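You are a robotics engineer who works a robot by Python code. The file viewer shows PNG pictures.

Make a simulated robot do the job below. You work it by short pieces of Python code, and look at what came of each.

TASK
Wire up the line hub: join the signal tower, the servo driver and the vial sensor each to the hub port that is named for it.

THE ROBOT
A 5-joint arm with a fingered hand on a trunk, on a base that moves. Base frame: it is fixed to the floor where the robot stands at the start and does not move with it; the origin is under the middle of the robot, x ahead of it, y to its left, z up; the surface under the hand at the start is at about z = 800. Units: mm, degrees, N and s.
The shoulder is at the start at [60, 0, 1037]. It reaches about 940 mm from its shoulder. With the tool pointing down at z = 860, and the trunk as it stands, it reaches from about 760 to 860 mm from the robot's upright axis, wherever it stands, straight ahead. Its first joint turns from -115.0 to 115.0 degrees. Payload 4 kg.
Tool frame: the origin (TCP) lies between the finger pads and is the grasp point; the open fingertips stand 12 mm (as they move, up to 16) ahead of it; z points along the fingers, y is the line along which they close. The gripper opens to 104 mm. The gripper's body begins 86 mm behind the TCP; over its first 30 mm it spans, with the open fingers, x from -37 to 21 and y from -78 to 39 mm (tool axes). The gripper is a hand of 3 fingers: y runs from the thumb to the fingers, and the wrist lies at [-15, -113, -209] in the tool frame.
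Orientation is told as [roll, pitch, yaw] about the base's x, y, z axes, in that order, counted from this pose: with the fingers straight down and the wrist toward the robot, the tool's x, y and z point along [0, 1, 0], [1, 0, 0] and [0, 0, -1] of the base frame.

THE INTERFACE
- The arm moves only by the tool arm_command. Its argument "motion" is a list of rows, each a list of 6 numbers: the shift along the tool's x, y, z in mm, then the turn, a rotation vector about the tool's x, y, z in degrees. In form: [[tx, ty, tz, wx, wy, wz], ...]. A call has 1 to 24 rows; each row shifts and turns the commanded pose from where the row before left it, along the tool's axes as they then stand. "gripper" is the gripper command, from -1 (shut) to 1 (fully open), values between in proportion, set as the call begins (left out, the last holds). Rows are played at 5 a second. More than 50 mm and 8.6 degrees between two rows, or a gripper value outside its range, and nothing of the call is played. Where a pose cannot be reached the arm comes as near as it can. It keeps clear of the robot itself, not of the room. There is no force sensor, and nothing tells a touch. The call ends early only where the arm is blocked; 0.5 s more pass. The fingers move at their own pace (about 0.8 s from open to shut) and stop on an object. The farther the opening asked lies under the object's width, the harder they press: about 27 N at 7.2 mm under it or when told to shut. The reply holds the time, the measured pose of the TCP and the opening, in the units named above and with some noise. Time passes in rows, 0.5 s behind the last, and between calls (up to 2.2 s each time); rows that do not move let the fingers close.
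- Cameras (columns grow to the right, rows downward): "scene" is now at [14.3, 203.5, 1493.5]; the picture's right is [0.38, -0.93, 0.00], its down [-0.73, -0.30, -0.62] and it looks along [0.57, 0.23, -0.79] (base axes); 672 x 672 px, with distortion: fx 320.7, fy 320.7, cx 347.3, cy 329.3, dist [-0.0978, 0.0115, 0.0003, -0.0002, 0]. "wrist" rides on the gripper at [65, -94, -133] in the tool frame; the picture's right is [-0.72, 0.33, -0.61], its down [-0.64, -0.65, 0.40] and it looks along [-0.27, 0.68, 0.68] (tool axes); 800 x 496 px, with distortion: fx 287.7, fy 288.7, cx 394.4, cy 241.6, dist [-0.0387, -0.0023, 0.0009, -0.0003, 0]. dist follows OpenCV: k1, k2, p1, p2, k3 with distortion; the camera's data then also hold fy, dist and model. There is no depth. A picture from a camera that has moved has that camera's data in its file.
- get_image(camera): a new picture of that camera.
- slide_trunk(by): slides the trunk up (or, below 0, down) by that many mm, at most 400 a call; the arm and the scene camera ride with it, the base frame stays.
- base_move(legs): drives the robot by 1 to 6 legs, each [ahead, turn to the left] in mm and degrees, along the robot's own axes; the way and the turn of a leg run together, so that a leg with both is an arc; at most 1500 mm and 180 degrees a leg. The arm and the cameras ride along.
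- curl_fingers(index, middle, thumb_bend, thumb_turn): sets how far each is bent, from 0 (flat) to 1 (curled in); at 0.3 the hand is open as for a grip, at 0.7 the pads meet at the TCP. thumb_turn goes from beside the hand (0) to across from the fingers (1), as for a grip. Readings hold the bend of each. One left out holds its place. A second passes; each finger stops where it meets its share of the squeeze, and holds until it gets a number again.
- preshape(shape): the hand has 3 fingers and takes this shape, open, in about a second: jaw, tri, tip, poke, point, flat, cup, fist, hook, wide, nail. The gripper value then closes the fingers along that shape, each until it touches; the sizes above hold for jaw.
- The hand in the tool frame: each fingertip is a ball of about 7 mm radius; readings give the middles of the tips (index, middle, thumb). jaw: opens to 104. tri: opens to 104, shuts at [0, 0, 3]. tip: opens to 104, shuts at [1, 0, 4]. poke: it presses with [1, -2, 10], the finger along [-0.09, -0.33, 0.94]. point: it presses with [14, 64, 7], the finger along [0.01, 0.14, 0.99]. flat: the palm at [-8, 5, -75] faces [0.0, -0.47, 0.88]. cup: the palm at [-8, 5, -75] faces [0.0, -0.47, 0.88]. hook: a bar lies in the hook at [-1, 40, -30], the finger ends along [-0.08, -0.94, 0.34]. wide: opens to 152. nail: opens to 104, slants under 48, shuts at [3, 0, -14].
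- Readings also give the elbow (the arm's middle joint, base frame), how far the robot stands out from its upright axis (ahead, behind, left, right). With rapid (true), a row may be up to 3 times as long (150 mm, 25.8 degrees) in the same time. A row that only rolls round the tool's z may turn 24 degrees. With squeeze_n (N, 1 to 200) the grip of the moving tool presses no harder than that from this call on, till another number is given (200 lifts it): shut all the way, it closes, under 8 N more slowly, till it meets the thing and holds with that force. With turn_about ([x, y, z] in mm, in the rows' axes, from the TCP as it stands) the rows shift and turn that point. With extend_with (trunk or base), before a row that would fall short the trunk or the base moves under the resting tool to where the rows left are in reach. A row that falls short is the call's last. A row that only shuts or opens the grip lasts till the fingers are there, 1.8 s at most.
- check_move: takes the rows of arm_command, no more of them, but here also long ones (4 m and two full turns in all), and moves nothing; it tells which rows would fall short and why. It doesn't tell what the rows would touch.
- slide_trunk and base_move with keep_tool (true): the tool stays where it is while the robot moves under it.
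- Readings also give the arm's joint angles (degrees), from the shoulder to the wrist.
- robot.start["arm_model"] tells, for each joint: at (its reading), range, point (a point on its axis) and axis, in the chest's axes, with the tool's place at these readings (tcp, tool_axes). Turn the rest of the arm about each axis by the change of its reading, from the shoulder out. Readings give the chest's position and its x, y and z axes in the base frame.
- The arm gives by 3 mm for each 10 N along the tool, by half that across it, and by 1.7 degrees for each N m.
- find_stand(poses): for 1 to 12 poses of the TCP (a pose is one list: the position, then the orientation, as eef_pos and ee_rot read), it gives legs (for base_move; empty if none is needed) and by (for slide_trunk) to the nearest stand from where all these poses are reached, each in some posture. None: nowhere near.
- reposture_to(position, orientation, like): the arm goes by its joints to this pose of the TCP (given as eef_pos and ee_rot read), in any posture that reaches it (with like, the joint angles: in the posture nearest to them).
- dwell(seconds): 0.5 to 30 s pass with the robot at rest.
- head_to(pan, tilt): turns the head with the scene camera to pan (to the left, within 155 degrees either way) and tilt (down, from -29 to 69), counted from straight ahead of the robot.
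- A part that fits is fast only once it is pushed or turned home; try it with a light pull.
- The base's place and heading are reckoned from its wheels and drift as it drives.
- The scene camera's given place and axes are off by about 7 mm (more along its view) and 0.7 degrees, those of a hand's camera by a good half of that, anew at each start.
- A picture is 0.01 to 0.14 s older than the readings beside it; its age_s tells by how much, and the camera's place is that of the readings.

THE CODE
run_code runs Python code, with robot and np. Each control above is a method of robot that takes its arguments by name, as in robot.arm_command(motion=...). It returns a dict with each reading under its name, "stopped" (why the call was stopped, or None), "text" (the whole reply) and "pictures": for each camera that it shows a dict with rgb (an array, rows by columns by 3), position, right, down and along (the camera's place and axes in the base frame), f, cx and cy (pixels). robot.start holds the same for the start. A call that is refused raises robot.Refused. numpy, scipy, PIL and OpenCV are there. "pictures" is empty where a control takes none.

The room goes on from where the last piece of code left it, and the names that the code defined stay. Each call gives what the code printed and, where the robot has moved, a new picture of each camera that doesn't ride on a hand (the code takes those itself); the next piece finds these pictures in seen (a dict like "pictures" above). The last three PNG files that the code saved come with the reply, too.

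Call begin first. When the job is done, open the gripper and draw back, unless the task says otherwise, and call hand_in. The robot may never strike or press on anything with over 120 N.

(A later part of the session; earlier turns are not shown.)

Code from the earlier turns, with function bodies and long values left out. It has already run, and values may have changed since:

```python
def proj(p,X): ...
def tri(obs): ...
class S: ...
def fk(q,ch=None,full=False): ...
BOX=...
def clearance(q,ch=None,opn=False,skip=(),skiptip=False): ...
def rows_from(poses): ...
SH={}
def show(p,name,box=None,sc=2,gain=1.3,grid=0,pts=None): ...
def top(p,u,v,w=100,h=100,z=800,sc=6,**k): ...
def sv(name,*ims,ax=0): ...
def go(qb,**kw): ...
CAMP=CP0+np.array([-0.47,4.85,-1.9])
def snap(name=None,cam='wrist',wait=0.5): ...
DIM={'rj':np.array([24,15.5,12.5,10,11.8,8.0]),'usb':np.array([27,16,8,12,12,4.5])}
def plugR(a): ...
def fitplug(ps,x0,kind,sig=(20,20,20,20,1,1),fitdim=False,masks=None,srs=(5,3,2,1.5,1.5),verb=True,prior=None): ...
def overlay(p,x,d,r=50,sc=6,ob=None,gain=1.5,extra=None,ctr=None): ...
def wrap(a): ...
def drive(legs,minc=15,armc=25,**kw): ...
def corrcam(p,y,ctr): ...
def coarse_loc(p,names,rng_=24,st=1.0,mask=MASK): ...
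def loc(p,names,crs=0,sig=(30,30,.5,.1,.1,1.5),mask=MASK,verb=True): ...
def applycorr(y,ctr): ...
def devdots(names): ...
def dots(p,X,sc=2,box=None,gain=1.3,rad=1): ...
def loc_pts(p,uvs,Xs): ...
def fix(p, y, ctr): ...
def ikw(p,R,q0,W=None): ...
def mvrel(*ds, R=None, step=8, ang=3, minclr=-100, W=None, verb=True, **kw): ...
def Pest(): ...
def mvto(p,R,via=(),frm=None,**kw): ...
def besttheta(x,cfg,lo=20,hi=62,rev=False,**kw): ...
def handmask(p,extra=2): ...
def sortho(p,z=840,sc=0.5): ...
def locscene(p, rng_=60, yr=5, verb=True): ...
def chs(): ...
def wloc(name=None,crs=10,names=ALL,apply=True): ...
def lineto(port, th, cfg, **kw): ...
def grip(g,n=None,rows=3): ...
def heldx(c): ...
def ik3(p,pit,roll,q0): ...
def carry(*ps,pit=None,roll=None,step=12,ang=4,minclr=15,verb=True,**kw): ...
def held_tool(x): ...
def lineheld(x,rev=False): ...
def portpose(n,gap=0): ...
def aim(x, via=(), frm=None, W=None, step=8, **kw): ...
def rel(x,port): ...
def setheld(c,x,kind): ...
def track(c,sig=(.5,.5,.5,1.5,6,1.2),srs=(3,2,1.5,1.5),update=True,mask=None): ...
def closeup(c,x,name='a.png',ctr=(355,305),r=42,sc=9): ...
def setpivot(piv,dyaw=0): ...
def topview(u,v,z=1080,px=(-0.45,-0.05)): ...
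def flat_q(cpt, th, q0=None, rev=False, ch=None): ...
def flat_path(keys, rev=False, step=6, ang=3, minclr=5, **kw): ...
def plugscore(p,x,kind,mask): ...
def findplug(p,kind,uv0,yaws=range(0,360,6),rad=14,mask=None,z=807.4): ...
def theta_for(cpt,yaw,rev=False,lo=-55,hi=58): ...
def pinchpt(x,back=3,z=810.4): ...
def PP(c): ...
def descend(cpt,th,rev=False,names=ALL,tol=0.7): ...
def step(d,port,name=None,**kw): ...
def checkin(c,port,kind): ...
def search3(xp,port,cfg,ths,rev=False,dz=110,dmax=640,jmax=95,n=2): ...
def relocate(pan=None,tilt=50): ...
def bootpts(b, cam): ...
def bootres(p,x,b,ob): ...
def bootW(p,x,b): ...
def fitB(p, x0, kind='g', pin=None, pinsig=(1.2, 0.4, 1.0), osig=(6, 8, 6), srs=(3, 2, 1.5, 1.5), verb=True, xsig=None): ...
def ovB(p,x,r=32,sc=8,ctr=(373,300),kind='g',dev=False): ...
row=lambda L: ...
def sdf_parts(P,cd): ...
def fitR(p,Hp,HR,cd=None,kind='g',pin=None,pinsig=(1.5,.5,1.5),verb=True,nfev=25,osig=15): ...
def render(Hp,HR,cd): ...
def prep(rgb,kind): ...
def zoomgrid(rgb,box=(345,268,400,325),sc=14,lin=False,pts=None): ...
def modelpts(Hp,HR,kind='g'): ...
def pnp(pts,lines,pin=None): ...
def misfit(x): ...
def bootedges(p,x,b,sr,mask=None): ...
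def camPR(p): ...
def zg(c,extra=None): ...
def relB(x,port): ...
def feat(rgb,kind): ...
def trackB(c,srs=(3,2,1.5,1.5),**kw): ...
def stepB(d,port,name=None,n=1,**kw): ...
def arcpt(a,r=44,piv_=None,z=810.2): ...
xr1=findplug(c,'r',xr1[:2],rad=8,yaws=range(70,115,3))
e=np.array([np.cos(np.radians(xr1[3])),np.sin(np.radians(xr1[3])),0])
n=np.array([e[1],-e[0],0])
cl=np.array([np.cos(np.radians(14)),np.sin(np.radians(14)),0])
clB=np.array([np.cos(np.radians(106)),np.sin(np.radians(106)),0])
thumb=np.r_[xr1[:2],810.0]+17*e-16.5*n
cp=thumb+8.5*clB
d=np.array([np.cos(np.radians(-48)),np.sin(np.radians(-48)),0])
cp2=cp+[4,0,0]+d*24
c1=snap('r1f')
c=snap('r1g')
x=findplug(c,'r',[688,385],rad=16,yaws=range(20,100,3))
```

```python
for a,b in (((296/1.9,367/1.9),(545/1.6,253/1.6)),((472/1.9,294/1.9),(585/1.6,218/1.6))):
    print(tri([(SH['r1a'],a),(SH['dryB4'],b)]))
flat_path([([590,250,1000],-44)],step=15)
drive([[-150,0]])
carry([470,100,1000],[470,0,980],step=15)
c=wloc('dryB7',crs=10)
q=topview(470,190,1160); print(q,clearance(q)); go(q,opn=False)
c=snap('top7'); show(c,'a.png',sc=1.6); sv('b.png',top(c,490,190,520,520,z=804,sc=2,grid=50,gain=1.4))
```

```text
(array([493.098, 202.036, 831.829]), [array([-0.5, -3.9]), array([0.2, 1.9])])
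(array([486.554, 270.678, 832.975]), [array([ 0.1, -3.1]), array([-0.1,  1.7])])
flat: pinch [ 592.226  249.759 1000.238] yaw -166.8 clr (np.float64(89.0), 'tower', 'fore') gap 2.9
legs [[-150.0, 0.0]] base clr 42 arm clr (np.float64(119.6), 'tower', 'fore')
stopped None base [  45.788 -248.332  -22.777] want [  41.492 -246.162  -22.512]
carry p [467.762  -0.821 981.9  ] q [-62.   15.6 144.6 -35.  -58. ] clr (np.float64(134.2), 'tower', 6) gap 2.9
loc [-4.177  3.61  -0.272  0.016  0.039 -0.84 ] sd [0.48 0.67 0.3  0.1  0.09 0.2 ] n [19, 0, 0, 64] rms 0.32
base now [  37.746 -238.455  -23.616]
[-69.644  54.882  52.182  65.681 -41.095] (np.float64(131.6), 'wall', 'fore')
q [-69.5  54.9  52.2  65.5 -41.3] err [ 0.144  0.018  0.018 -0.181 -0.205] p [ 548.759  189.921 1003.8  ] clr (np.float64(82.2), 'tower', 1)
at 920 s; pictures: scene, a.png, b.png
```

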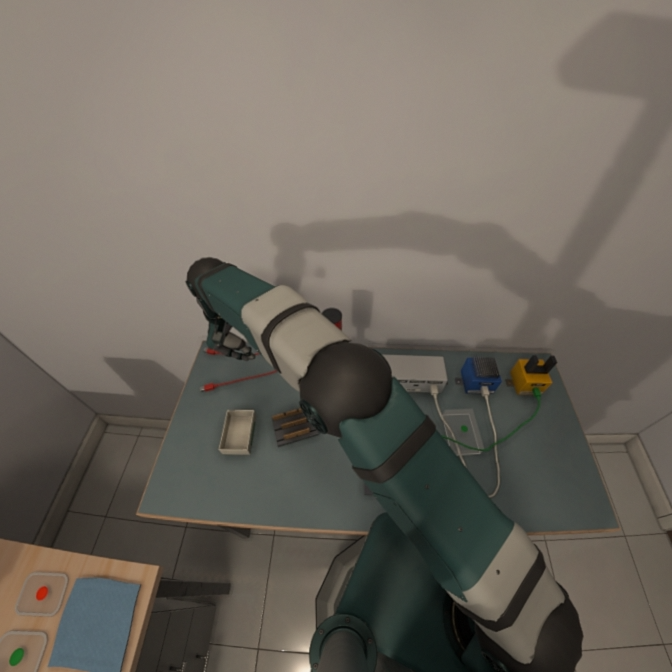

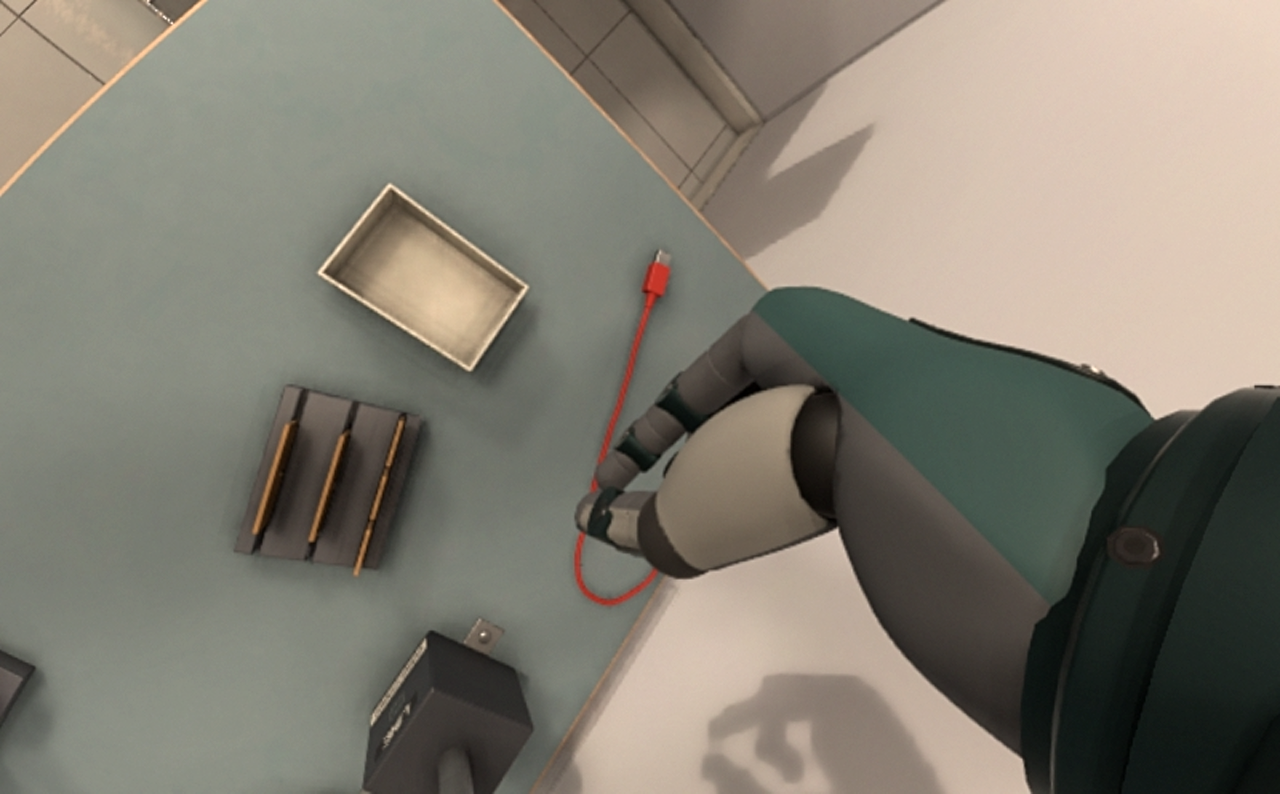

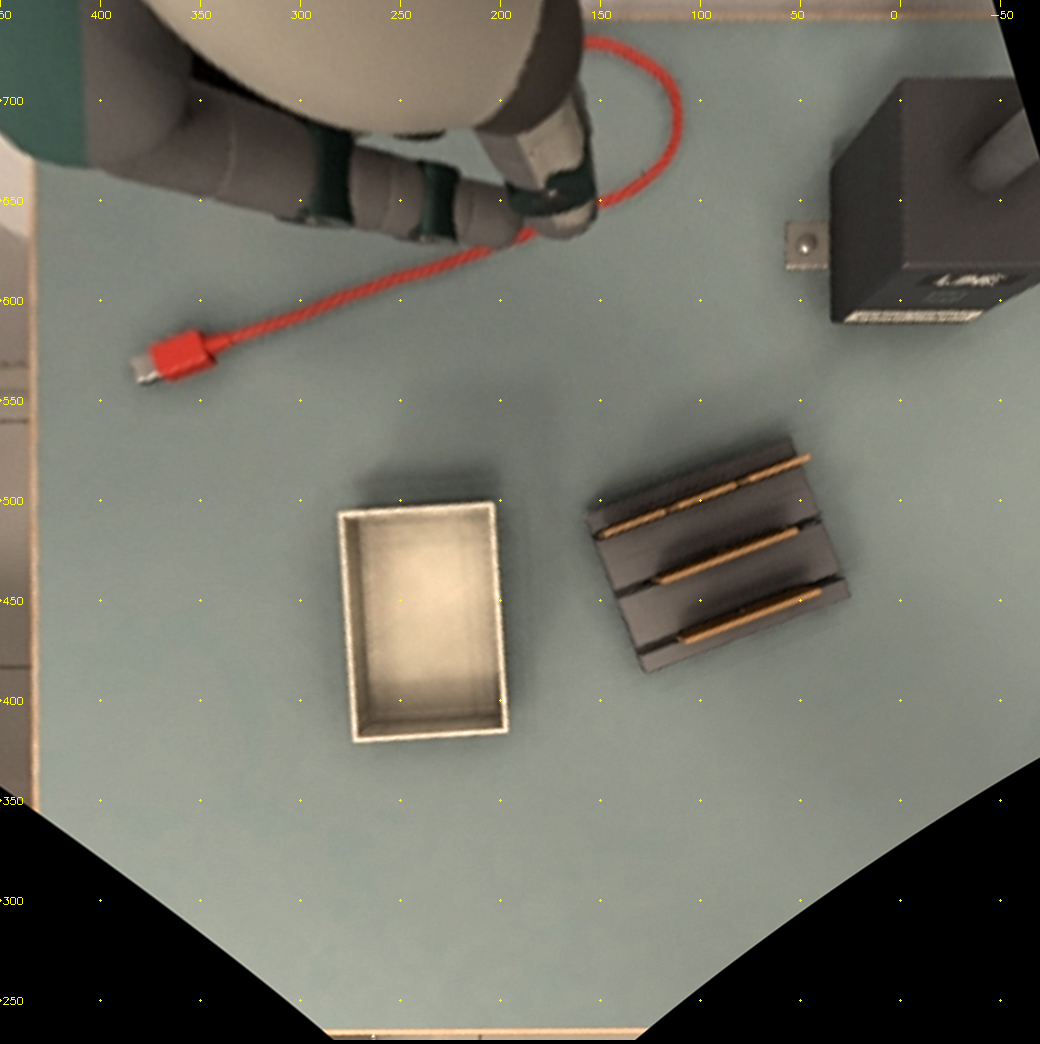

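```python
BOX['tray']=([385,194,800],[499,274,836]); BOX['pcb']=([413,25,800],[530,157,837])
xr2=findplug(c,'r',[570,358],rad=10,yaws=range(95,125,3))
cpt=pinchpt(xr2,back=2,z=809.7); th,e=theta_for(cpt,xr2[3],False); print(cpt,th,e)
print(flat_q(cpt,th)[0],clearance(flat_q(cpt,th)[0],skiptip=True))
qs=[]
for cc,t,rev in (([345,135,810],25,False),([325,128,810],-15,False),([305,122,810],-30,False),([305,122,810],-44,False),([305,122,810],-44,True)):
    try: q,yw=flat_q(np.array(cc,float),t,rev=rev); p_,R_=fk(q); print(cc,t,q.round(),round(yw+(180 if rev else 0))%360,clearance(q,skiptip=True),(p_+R_@CAMP).round()); qs.append(q)
    except Exception as ex: print(cc,t,ex)
qm=flat_q(np.array([400,160,950.]),25)[0]
print(robot.check_move(motion=rows_from([fk(S.q),fk((S.q+qm)/2),fk(qm)]+[fk(q) for q in qs[:4]]))['text'])
```

```text
plug [571.53  356.701 807.378 109.54    0.055  -0.128] sd [0.101 0.154 0.199 0.561 0.293 0.296]  n [155] rms 0.6
[572.199 354.816 809.7  ] 25.75 0.12012285904825148
[-73.226  74.899  55.94    5.14   38.723] (np.float64(28.6), 'table', 6)
[345, 135, 810] 25 [-77.  47. 131. -42.  38.] 114 (np.float64(15.2), 'pcb', 6) [264.  99. 962.]
[325, 128, 810] -15 [-83.  43. 131. -34. -24.] 168 (np.float64(33.2), 'table', 6) [211.  60. 927.]
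[305, 122, 810] -30 [-87.  46. 137. -48. -44.] 187 (np.float64(29.9), 'table', 6) [191.  19. 897.]
[305, 122, 810] -44 [-88.  51. 139. -65. -58.] 197 (np.float64(24.6), 'table', 6) [195.  -5. 864.]
[305, 122, 810] -44 [-82.  75.  60. 100. 122.] 191 (np.float64(4.1), 'tray', 13) [428. 236. 864.]
every row is in reach
fingertips at the last pose, as now bent (base frame): [[84.0, 345.0, 811.0], [85.0, 314.0, 855.0], [100.0, 339.0, 812.0]]
at 920 s; pictures: scene
```

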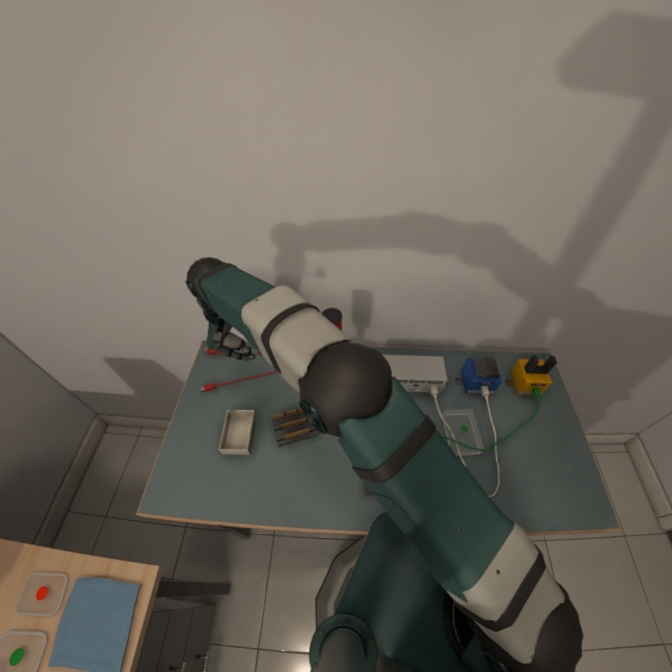

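```python
grip(-0.42,rows=4)
qh=flat_q(cpt+[-10,-10,90],th)[0]; go(qh,opn=False)
c=snap('r2a'); xr2=findplug(c,'r',xr2[:2],rad=6,yaws=range(100,120,3))
cpt=pinchpt(xr2,back=2,z=809.7); th,e=theta_for(cpt,xr2[3],False); print(cpt,th,e)
c=descend(cpt,th,False,names=None)
x2,_,_=fitplug([c],xr2,'r',sig=(3,3,.15,8,.3,.3),masks=[handmask(c)],srs=(4,3,2,1.5,1.5)); print('pinch in plug',plugR(x2[3:6]).T@(PP(c)-x2[:3]))
grip(-1,6,rows=8); grip(-1,10,rows=3)
c=snap('r2b'); x,_,_=fitplug([c],x2,'r',sig=(3,3,.15,8,.3,.3),masks=[handmask(c)],srs=(4,3,2,1.5,1.5))
S.th=th; S.cfg='A'; setheld(c,x,'r'); closeup(c,x,ctr=(365,305))
```

```text
grip -0.42 None gap 29.4 [[-0.4, 21.8, 4.0], [-9.3, -3.9, -47.2], [0.3, -23.6, 2.7]] None
q [-73.3  61.2  67.3   7.8  38.9] err [ 0.01  -0.035 -0.03   0.385  0.177] p [562.571 344.359 903.2  ] clr (np.float64(90.8), 'table', 0)
plug [571.622 356.896 807.417 110.517  -0.045  -0.078] sd [0.147 0.113 0.199 0.565 0.297 0.296]  n [79] rms 0.63
[572.323 355.023 809.7  ] 24.75 0.08053371807704934
flat: pinch [573.308 354.5   826.814] yaw 110.6 clr (np.float64(44.6), 'table', 6) gap 29.5
at hover [ -0.615   0.479 -16.793]
near [-0.376 -0.34  -1.731]
down [-0.213  1.086  0.167]
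plug [572.121 356.068 807.615 110.715  -0.154  -0.179] sd [0.089 0.067 0.143 0.285 0.286 0.283]  n [139] rms 0.64
pinch in plug [-2.135  0.36   1.925]
grip -1 6 gap 8.3 [[1.3, 10.9, 5.1], [-8.8, -1.6, -58.4], [0.5, -15.0, 2.6]] None
grip -1 10 gap 9.4 [[0.6, 11.2, 3.5], [-8.8, -1.6, -58.4], [0.5, -15.0, 2.6]] None
plug [569.763 355.34  807.675 111.874  -0.252  -0.279] sd [0.101 0.077 0.147 0.33  0.29  0.296]  n [96] rms 0.66
held [ 0.716 -2.225  6.271] rel to nominal [ 1.402 -0.098 -0.279] pinch in plug [-1.502 -0.302  2.857]
at 935 s; pictures: scene, a.png
```

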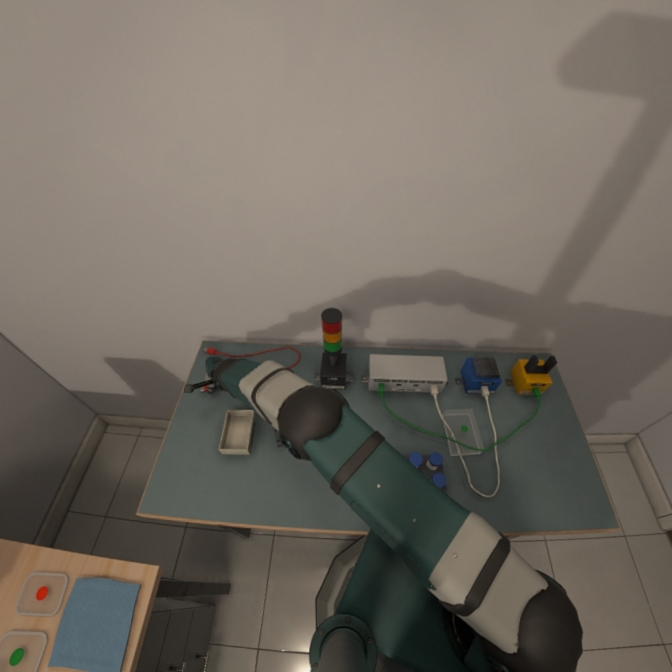

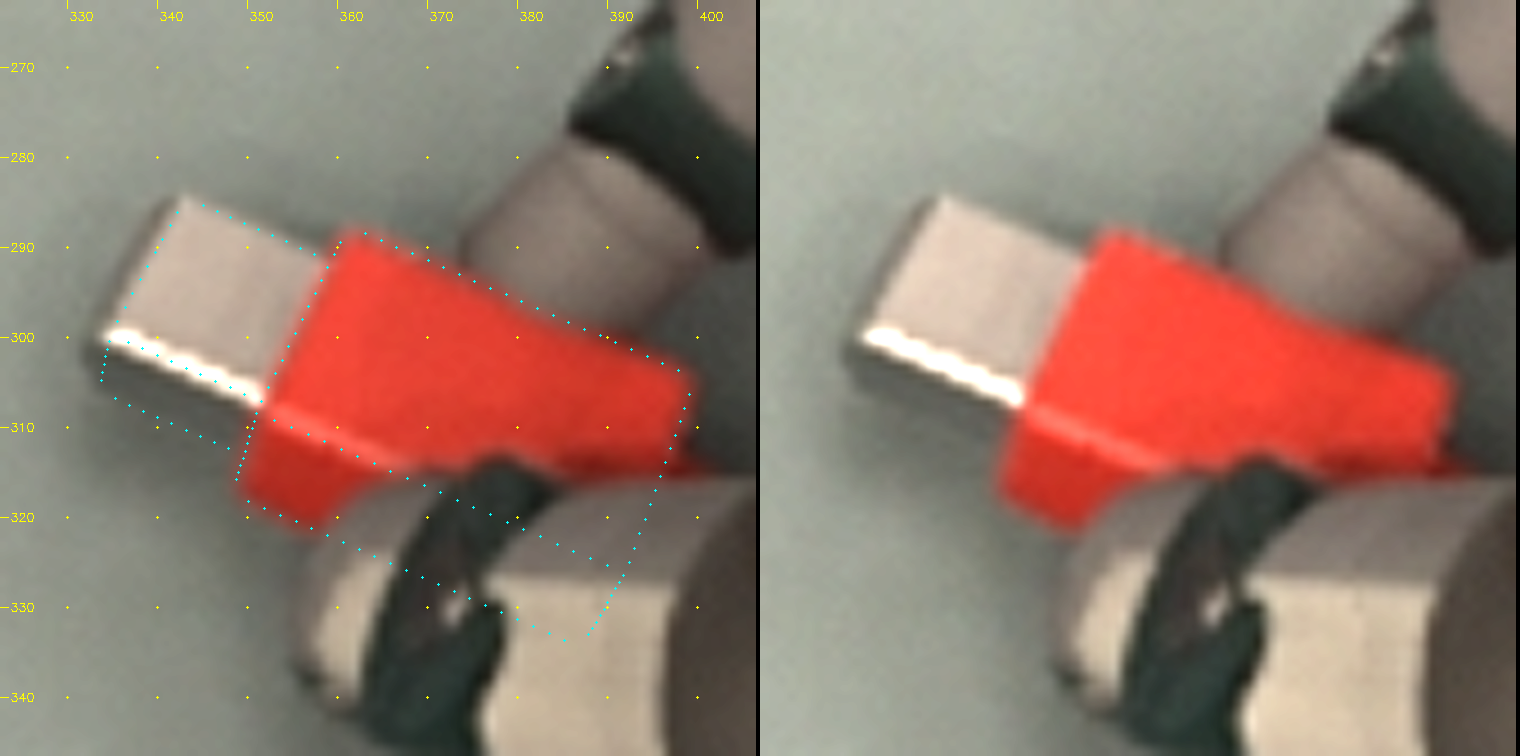

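```python
mvrel([0,0,20],step=4)
carry([555,335,900],[480,260,960],[400,200,960],step=12)
c=snap('r2c'); s=snap('s8','scene',wait=0)
show(c,'a.png',sc=1.5); show(s,'b.png',box=(150,280,400,500),sc=4.5,gain=1.5)
```

```text
mv [ 0.  0. 20.] rot err [-0. -0. -0.] clr (np.float64(32.5), 'table', 6) p [573.13  353.794 833.7  ] gap 9.4
carry p [399.87  198.759 959.8  ] q [-76.6  27.9 121.4 -12.9  37.5] clr (np.float64(60.0), 'table', 6) gap 9.3
at 944 s; pictures: scene, a.png, b.png
```

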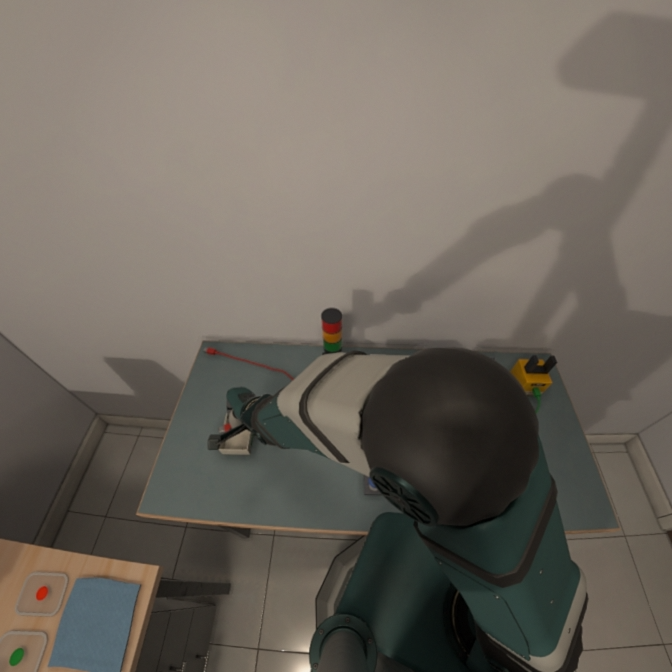

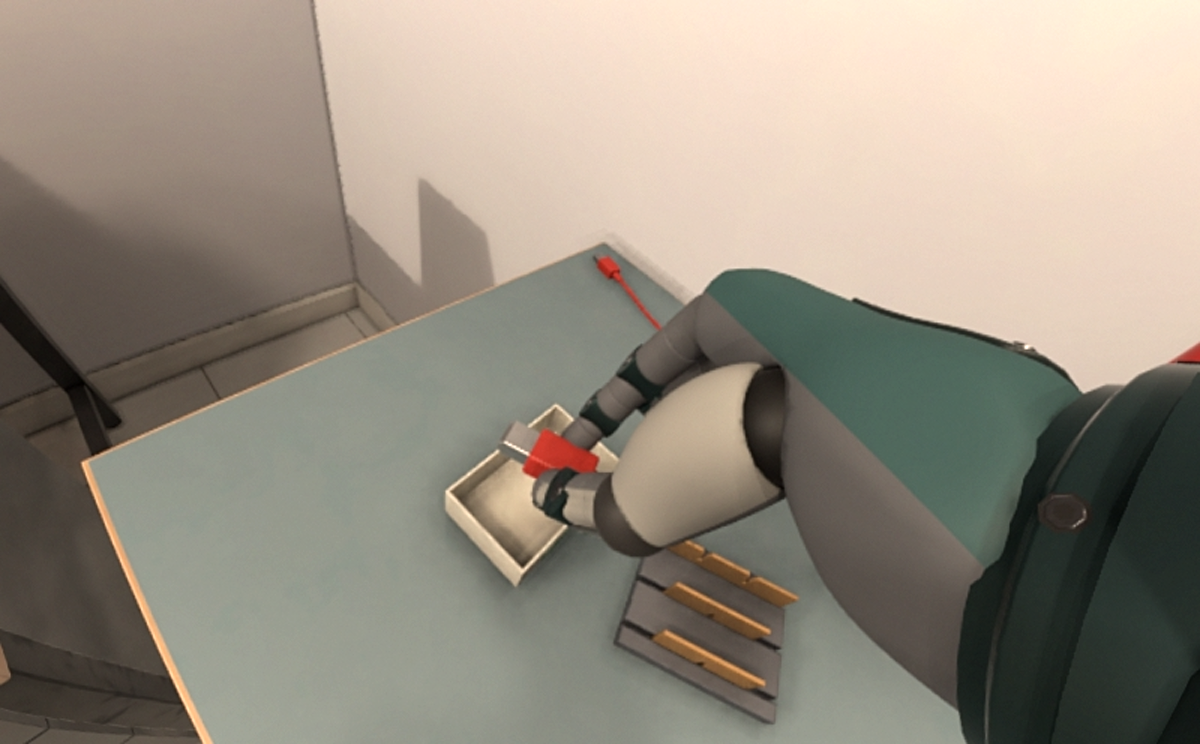

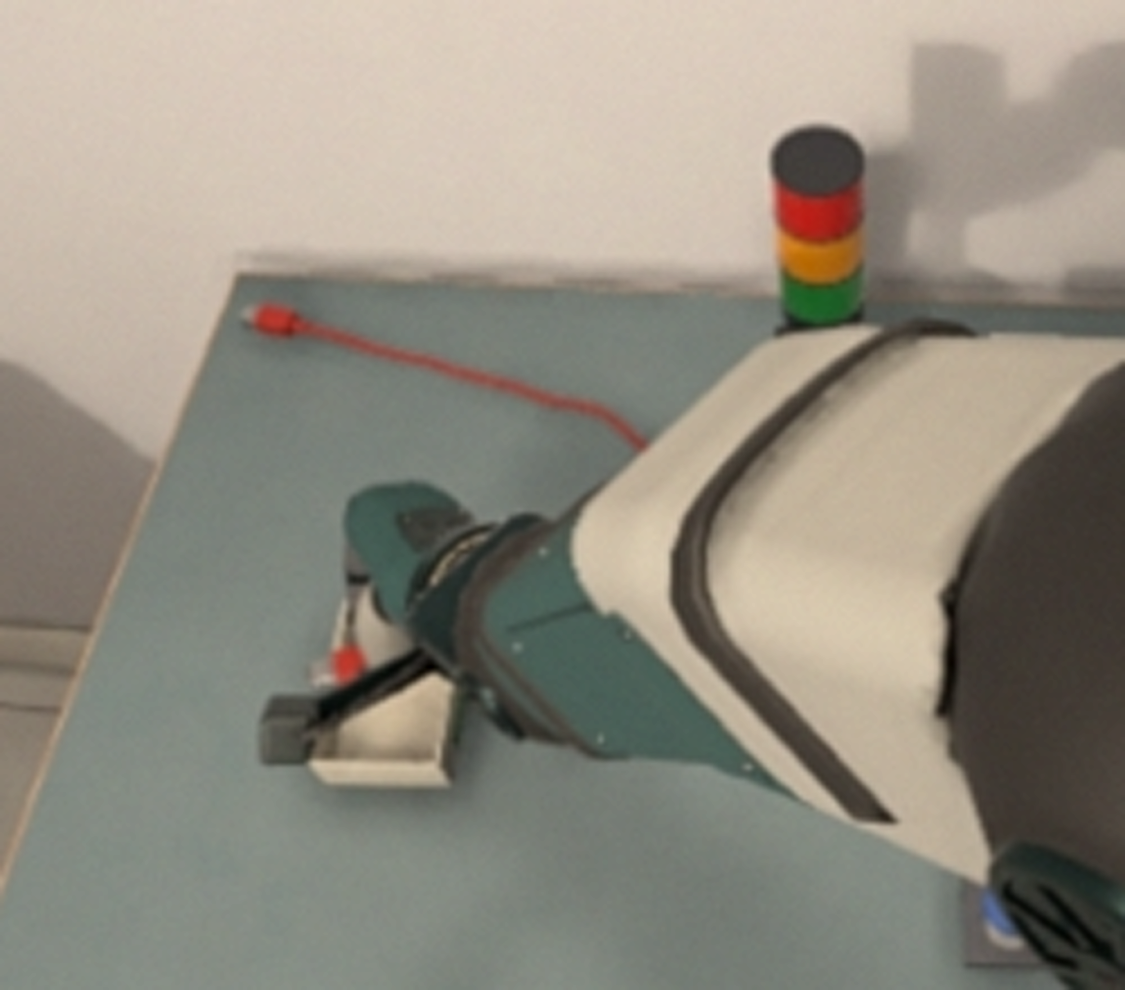

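```python
carry([300,225,930],step=12)
flat_path([([300,222,870],24.75)],step=8)
c=snap('r2d'); s=snap('s9','scene',wait=0)
show(c,'a.png',sc=1.5); show(s,'b.png',box=(150,300,400,520),sc=4.5,gain=1.5)
```

```text
carry p [300.872 225.251 929.1  ] q [-86.9  30.  126.3 -20.2  37.6] clr (np.float64(119.6), 'tray', 6) gap 9.4
flat: pinch [299.042 221.883 870.943] yaw 124.0 clr (np.float64(68.6), 'tray', 6) gap 9.4
at 950 s; pictures: scene, a.png, b.png
```

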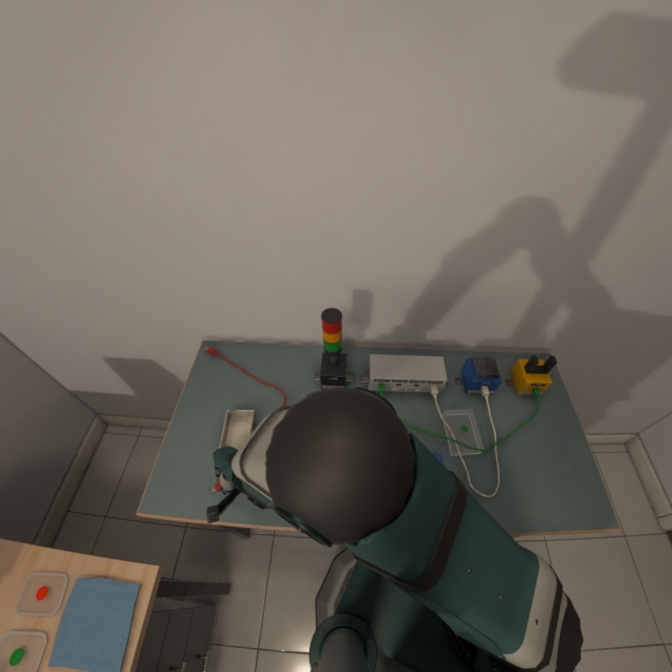

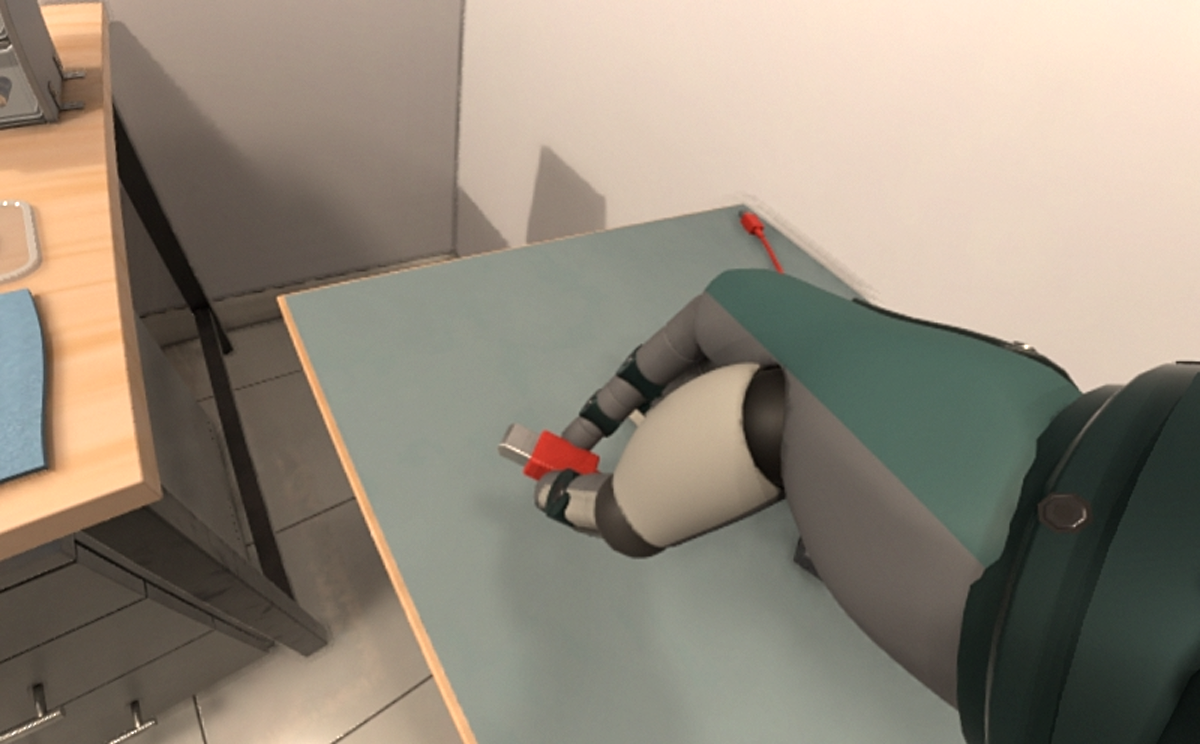

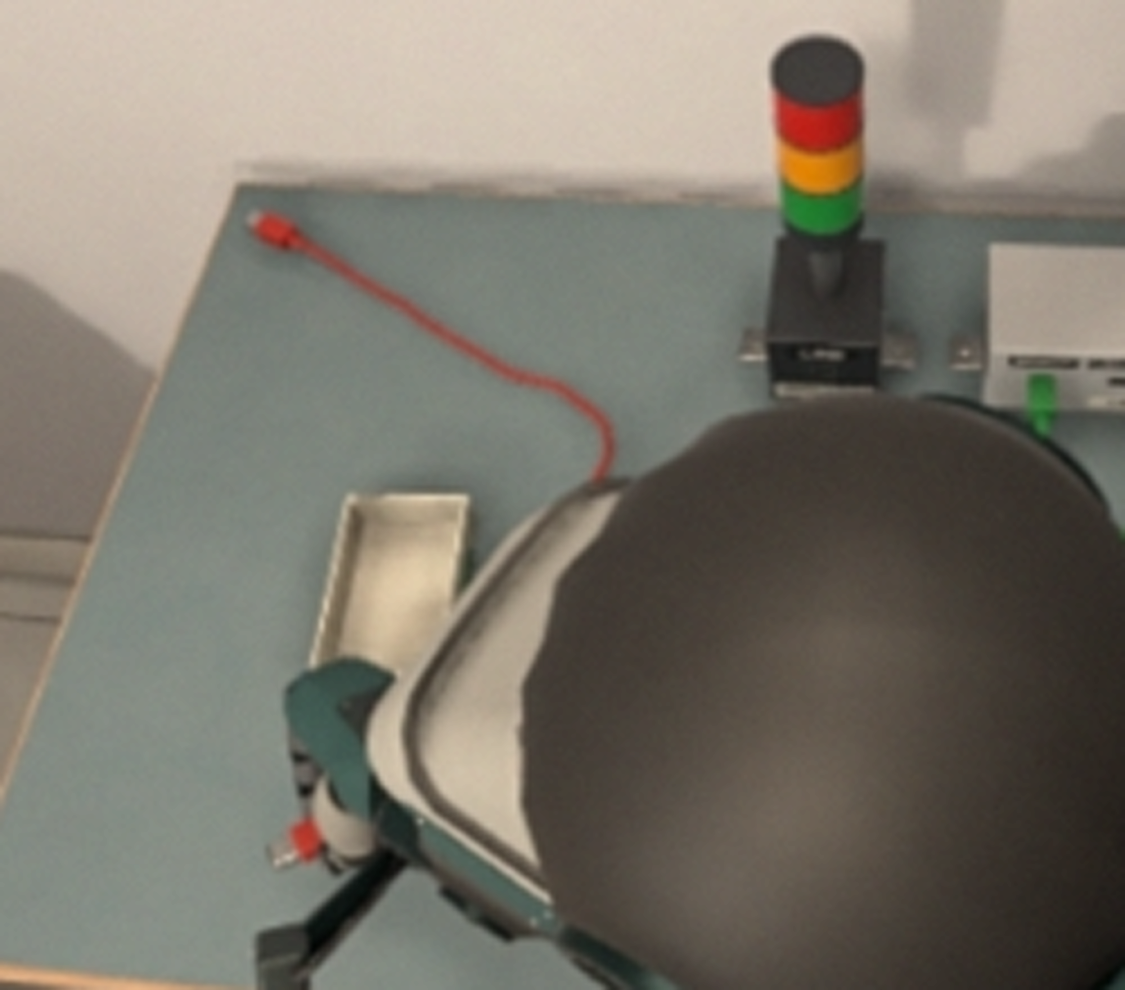

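```python
flat_path([([298,200,830],24.75),([298,195,811.5],24.75),([298,192,810.3],24.75)],step=5)
grip(-1,6,rows=2)
q,ywr=flat_q(np.array([293,124,809.7]),-44,rev=True); tgt=(ywr+180)%360
thf=min(np.arange(-50,-20,.5),key=lambda t:abs(wrap(flat_q(np.array([293,124,809.7]),t)[1]-tgt))); print(tgt,thf)
flat_path([([300,165,810.1],0),([302,135,810],-22),([293,124,810],thf)],step=4,ang=2.5)
c1=snap('r2e')
grip(-0.42,rows=4)
c2=snap('r2f')
flat_path([([293,124,830],thf),([310,150,930],thf)],step=8)
c=snap('r2g'); x=findplug(c,'r',[291,123],rad=14,yaws=range(160,225,3))
sv('a.png',show(c1,None,(320,250,440,370),sc=4,gain=1.5),show(c2,None,(320,250,440,370),sc=4,gain=1.5),overlay(c,x,DIM['r'],r=30,sc=8),ax=1); show(c,'b.png',sc=1.6)
```

```text
flat: pinch [298.344 193.685 810.818] yaw 122.7 clr (np.float64(29.2), 'table', 6) gap 9.4
grip -1 6 gap 10.5 [[0.6, 11.2, 3.5], [-8.8, -1.6, -58.4], [0.3, -15.1, 2.5]] None
192.05499680277717 -34.5
flat: pinch [293.256 122.034 809.46 ] yaw -168.0 clr (np.float64(27.7), 'table', 6) gap 10.8
grip -0.42 None gap 32.0 [[-0.3, 21.8, 4.5], [-7.3, -5.0, -46.8], [0.1, -22.8, 3.0]] None
flat: pinch [309.039 150.369 929.744] yaw -168.5 clr (np.float64(34.4), 'table', 6) gap 32.0
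plug [292.543 118.603 807.366 188.903   0.061  -0.222] sd [0.103 0.083 0.187 0.204 0.27  0.265]  n [165] rms 0.47
at 970 s; pictures: scene, a.png, b.png
```

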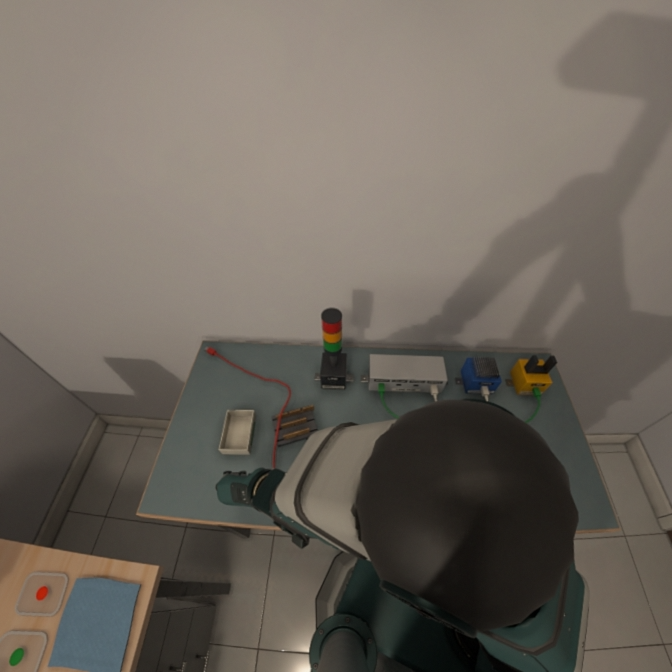

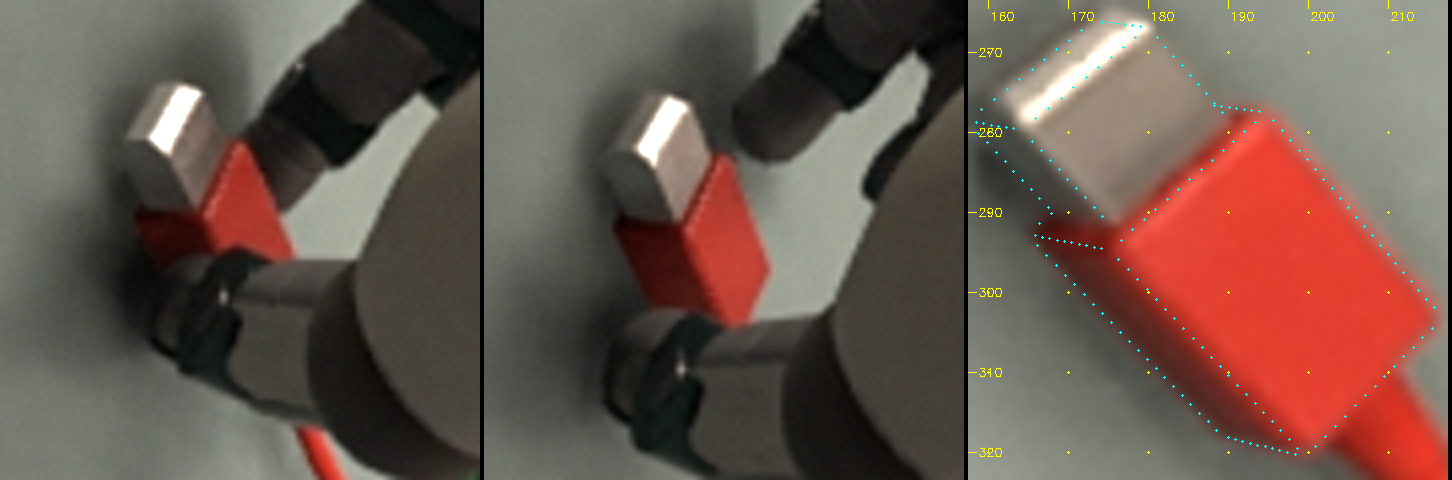

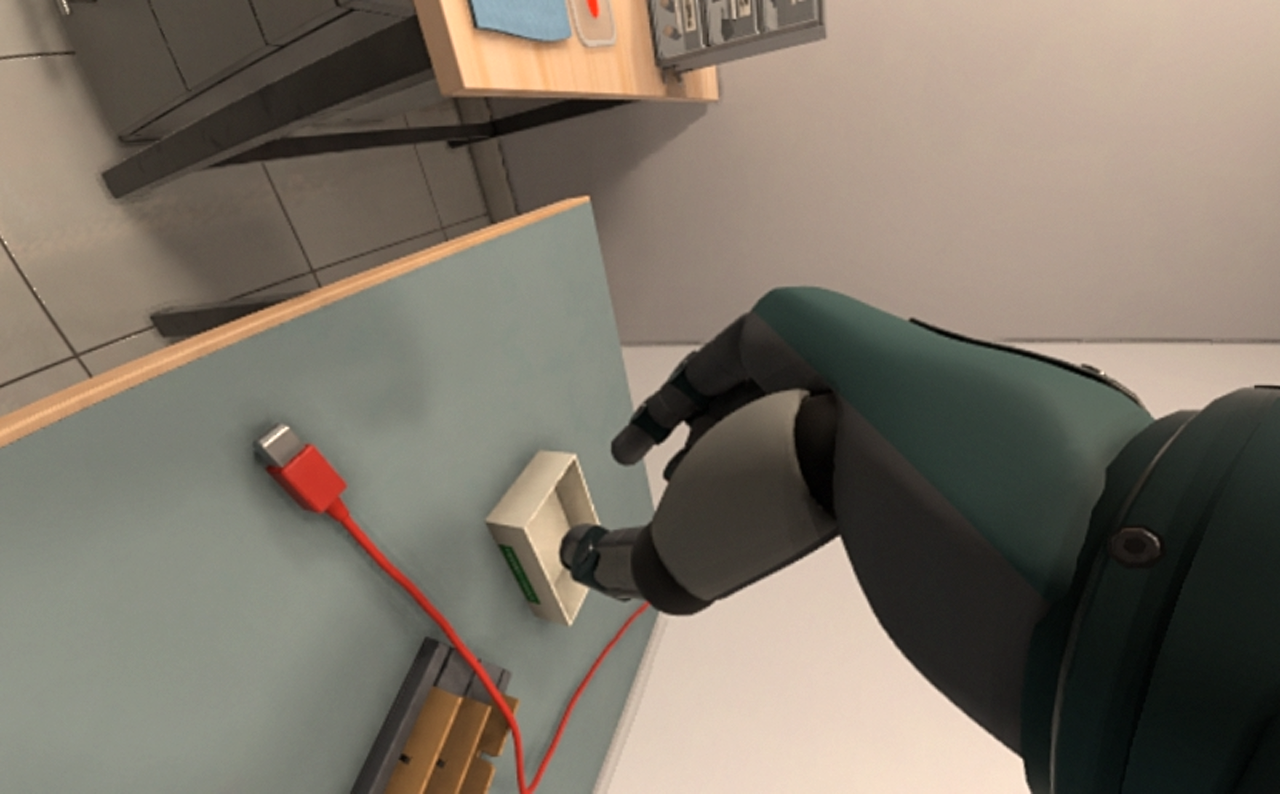

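```python
xr2=x.copy(); cpt=pinchpt(xr2,back=2,z=809.7); print(theta_for(cpt,xr2[3]+180,True))
carry([330,140,1020],step=15)
drive([[-36,0]])
print(theta_for(cpt,xr2[3]+180,True))
carry([320,100,1030],pit=180,roll=32,ang=6)
carry([295,118,930],pit=235,roll=121,ang=6)
c=snap('r2h'); xr2=findplug(c,'r',xr2[:2],rad=10,yaws=range(175,205,3))
cpt=pinchpt(xr2,back=2,z=809.7); th,e=theta_for(cpt,xr2[3]+180,True); print(cpt,th,e)
q,_=flat_q(cpt,th,rev=True); p_,R_=fk(q); print(q,clearance(q,skiptip=True),(p_+R_@CAMP).round())
show(c,'a.png',sc=1.6); sv('b.png',overlay(c,xr2,DIM['r'],r=35,sc=8))
```

```text
(np.float64(-38.5), np.float64(0.03183599642284207))
carry p [ 329.665  139.811 1020.   ] q [-85.3   8.3 138.5 -15.9 -48.8] clr (np.float64(158.8), 'tray', 6) gap 32.0
legs [[-36.0, 0.0]] base clr 168 arm clr (np.float64(192.7), 'tray', 0)
stopped None base [   4.97  -224.773  -23.629] want [   4.761 -224.033  -23.616]
(np.float64(-48.75), np.float64(0.013255741659435216))
carry p [ 319.933   99.011 1030.2  ] q [-72.9  20.2 107.6  52.3  31.8] clr (np.float64(191.8), 'pcb', 6) gap 32.0
carry p [297.028 120.872 929.2  ] q [-78.2  59.9  69.1 105.9 121.3] clr (np.float64(121.1), 'tray', 13) gap 32.0
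plug [293.611 117.787 807.45  189.172   0.015   0.171] sd [0.171 0.128 0.19  0.263 0.256 0.276]  n [157] rms 0.56
[295.585 118.106 809.7  ] -49.25 0.003975361426768131
[-77.635  78.613  55.15  104.802 117.419] (np.float64(-9.5), 'tray', 13) [426. 229. 851.]
at 981 s; pictures: scene, a.png, b.png
```

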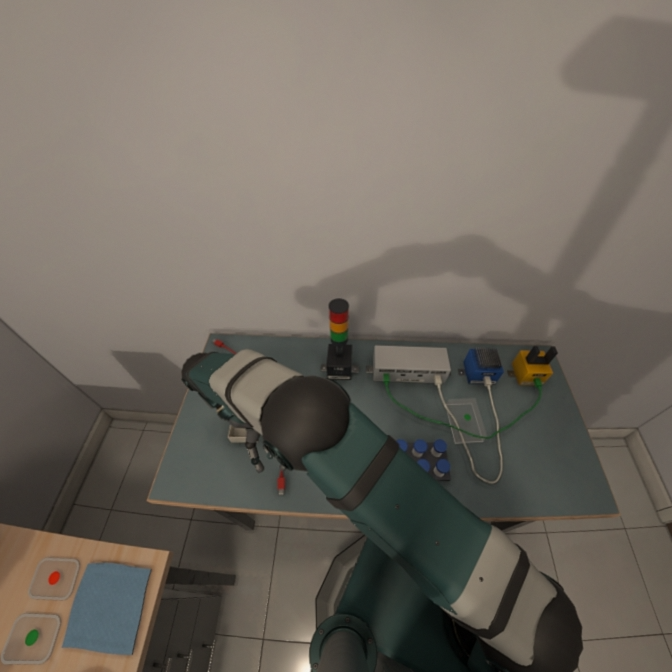

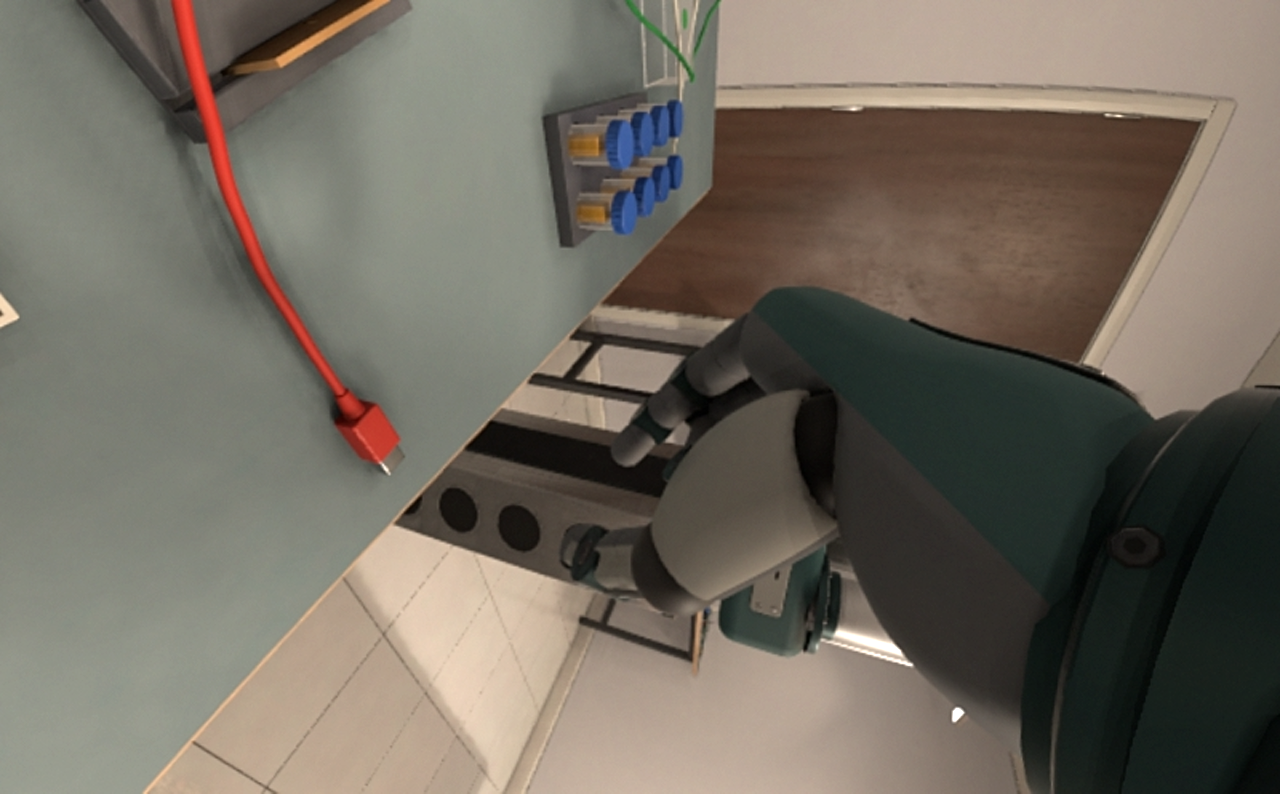

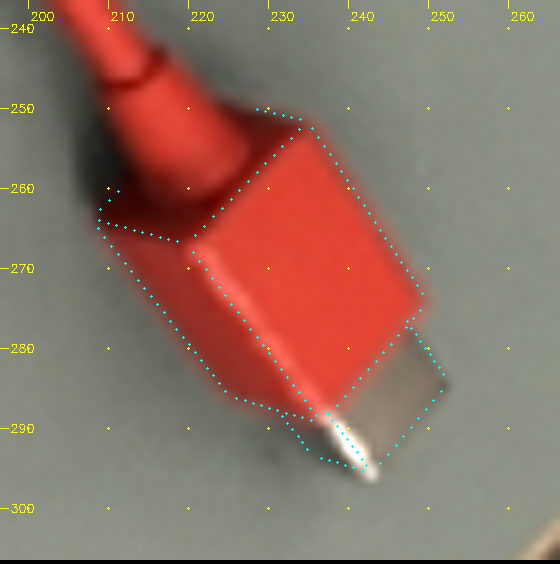

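```python
import inspect
from PIL import Image
c=snap(); Image.fromarray(c['rgb']).resize((1600,992),Image.LANCZOS).save('w.png')
s=snap(cam='scene',wait=0); Image.fromarray(s['rgb']).resize((1344,1344),Image.LANCZOS).save('s.png')
print(S.p,S.q,S.base); print(BOX)
```

```text
[297.515 118.869 929.2  ] [-78.1  59.8  69.2 105.8 121.2] [   6.988 -225.145  -23.616]
{'table': ([232, -680, 770], [748, 442, 801.6]), 'wall': ([745, -1600, 0], [900, 1500, 2500]), 'hub': ([588, -316, 800], [675, -98, 866]), 'towerb': ([588, -41, 800], [675, 38, 872]), 'tower': ([600, -28, 860], [660, 30, 1060]), 'servo': ([590, -461, 800], [668, -380, 873]), 'sensor': ([591, -607, 800], [665, -532, 873]), 'vials': ([310, -285, 800], [410, -85, 860]), 'clear': ([412, -388, 800], [528, -300, 835]), 'pcb': ([413, 25, 800], [530, 157, 837]), 'tray': ([385, 194, 800], [499, 274, 836]), 'prongs': ([612, -600, 800], [645, -540, 925]), 'fins': ([600, -455, 800], [660, -386, 897]), 'pw1': ([545, -288, 825], [590, -268, 850]), 'pw2': ([545, -430, 825], [590, -410, 850]), 'pg2': ([545, -580, 825], [592, -560, 850]), 'pg1': ([545, -144, 825], [590, -124, 850])}
at 981 s; pictures: scene, w.png, s.png
```

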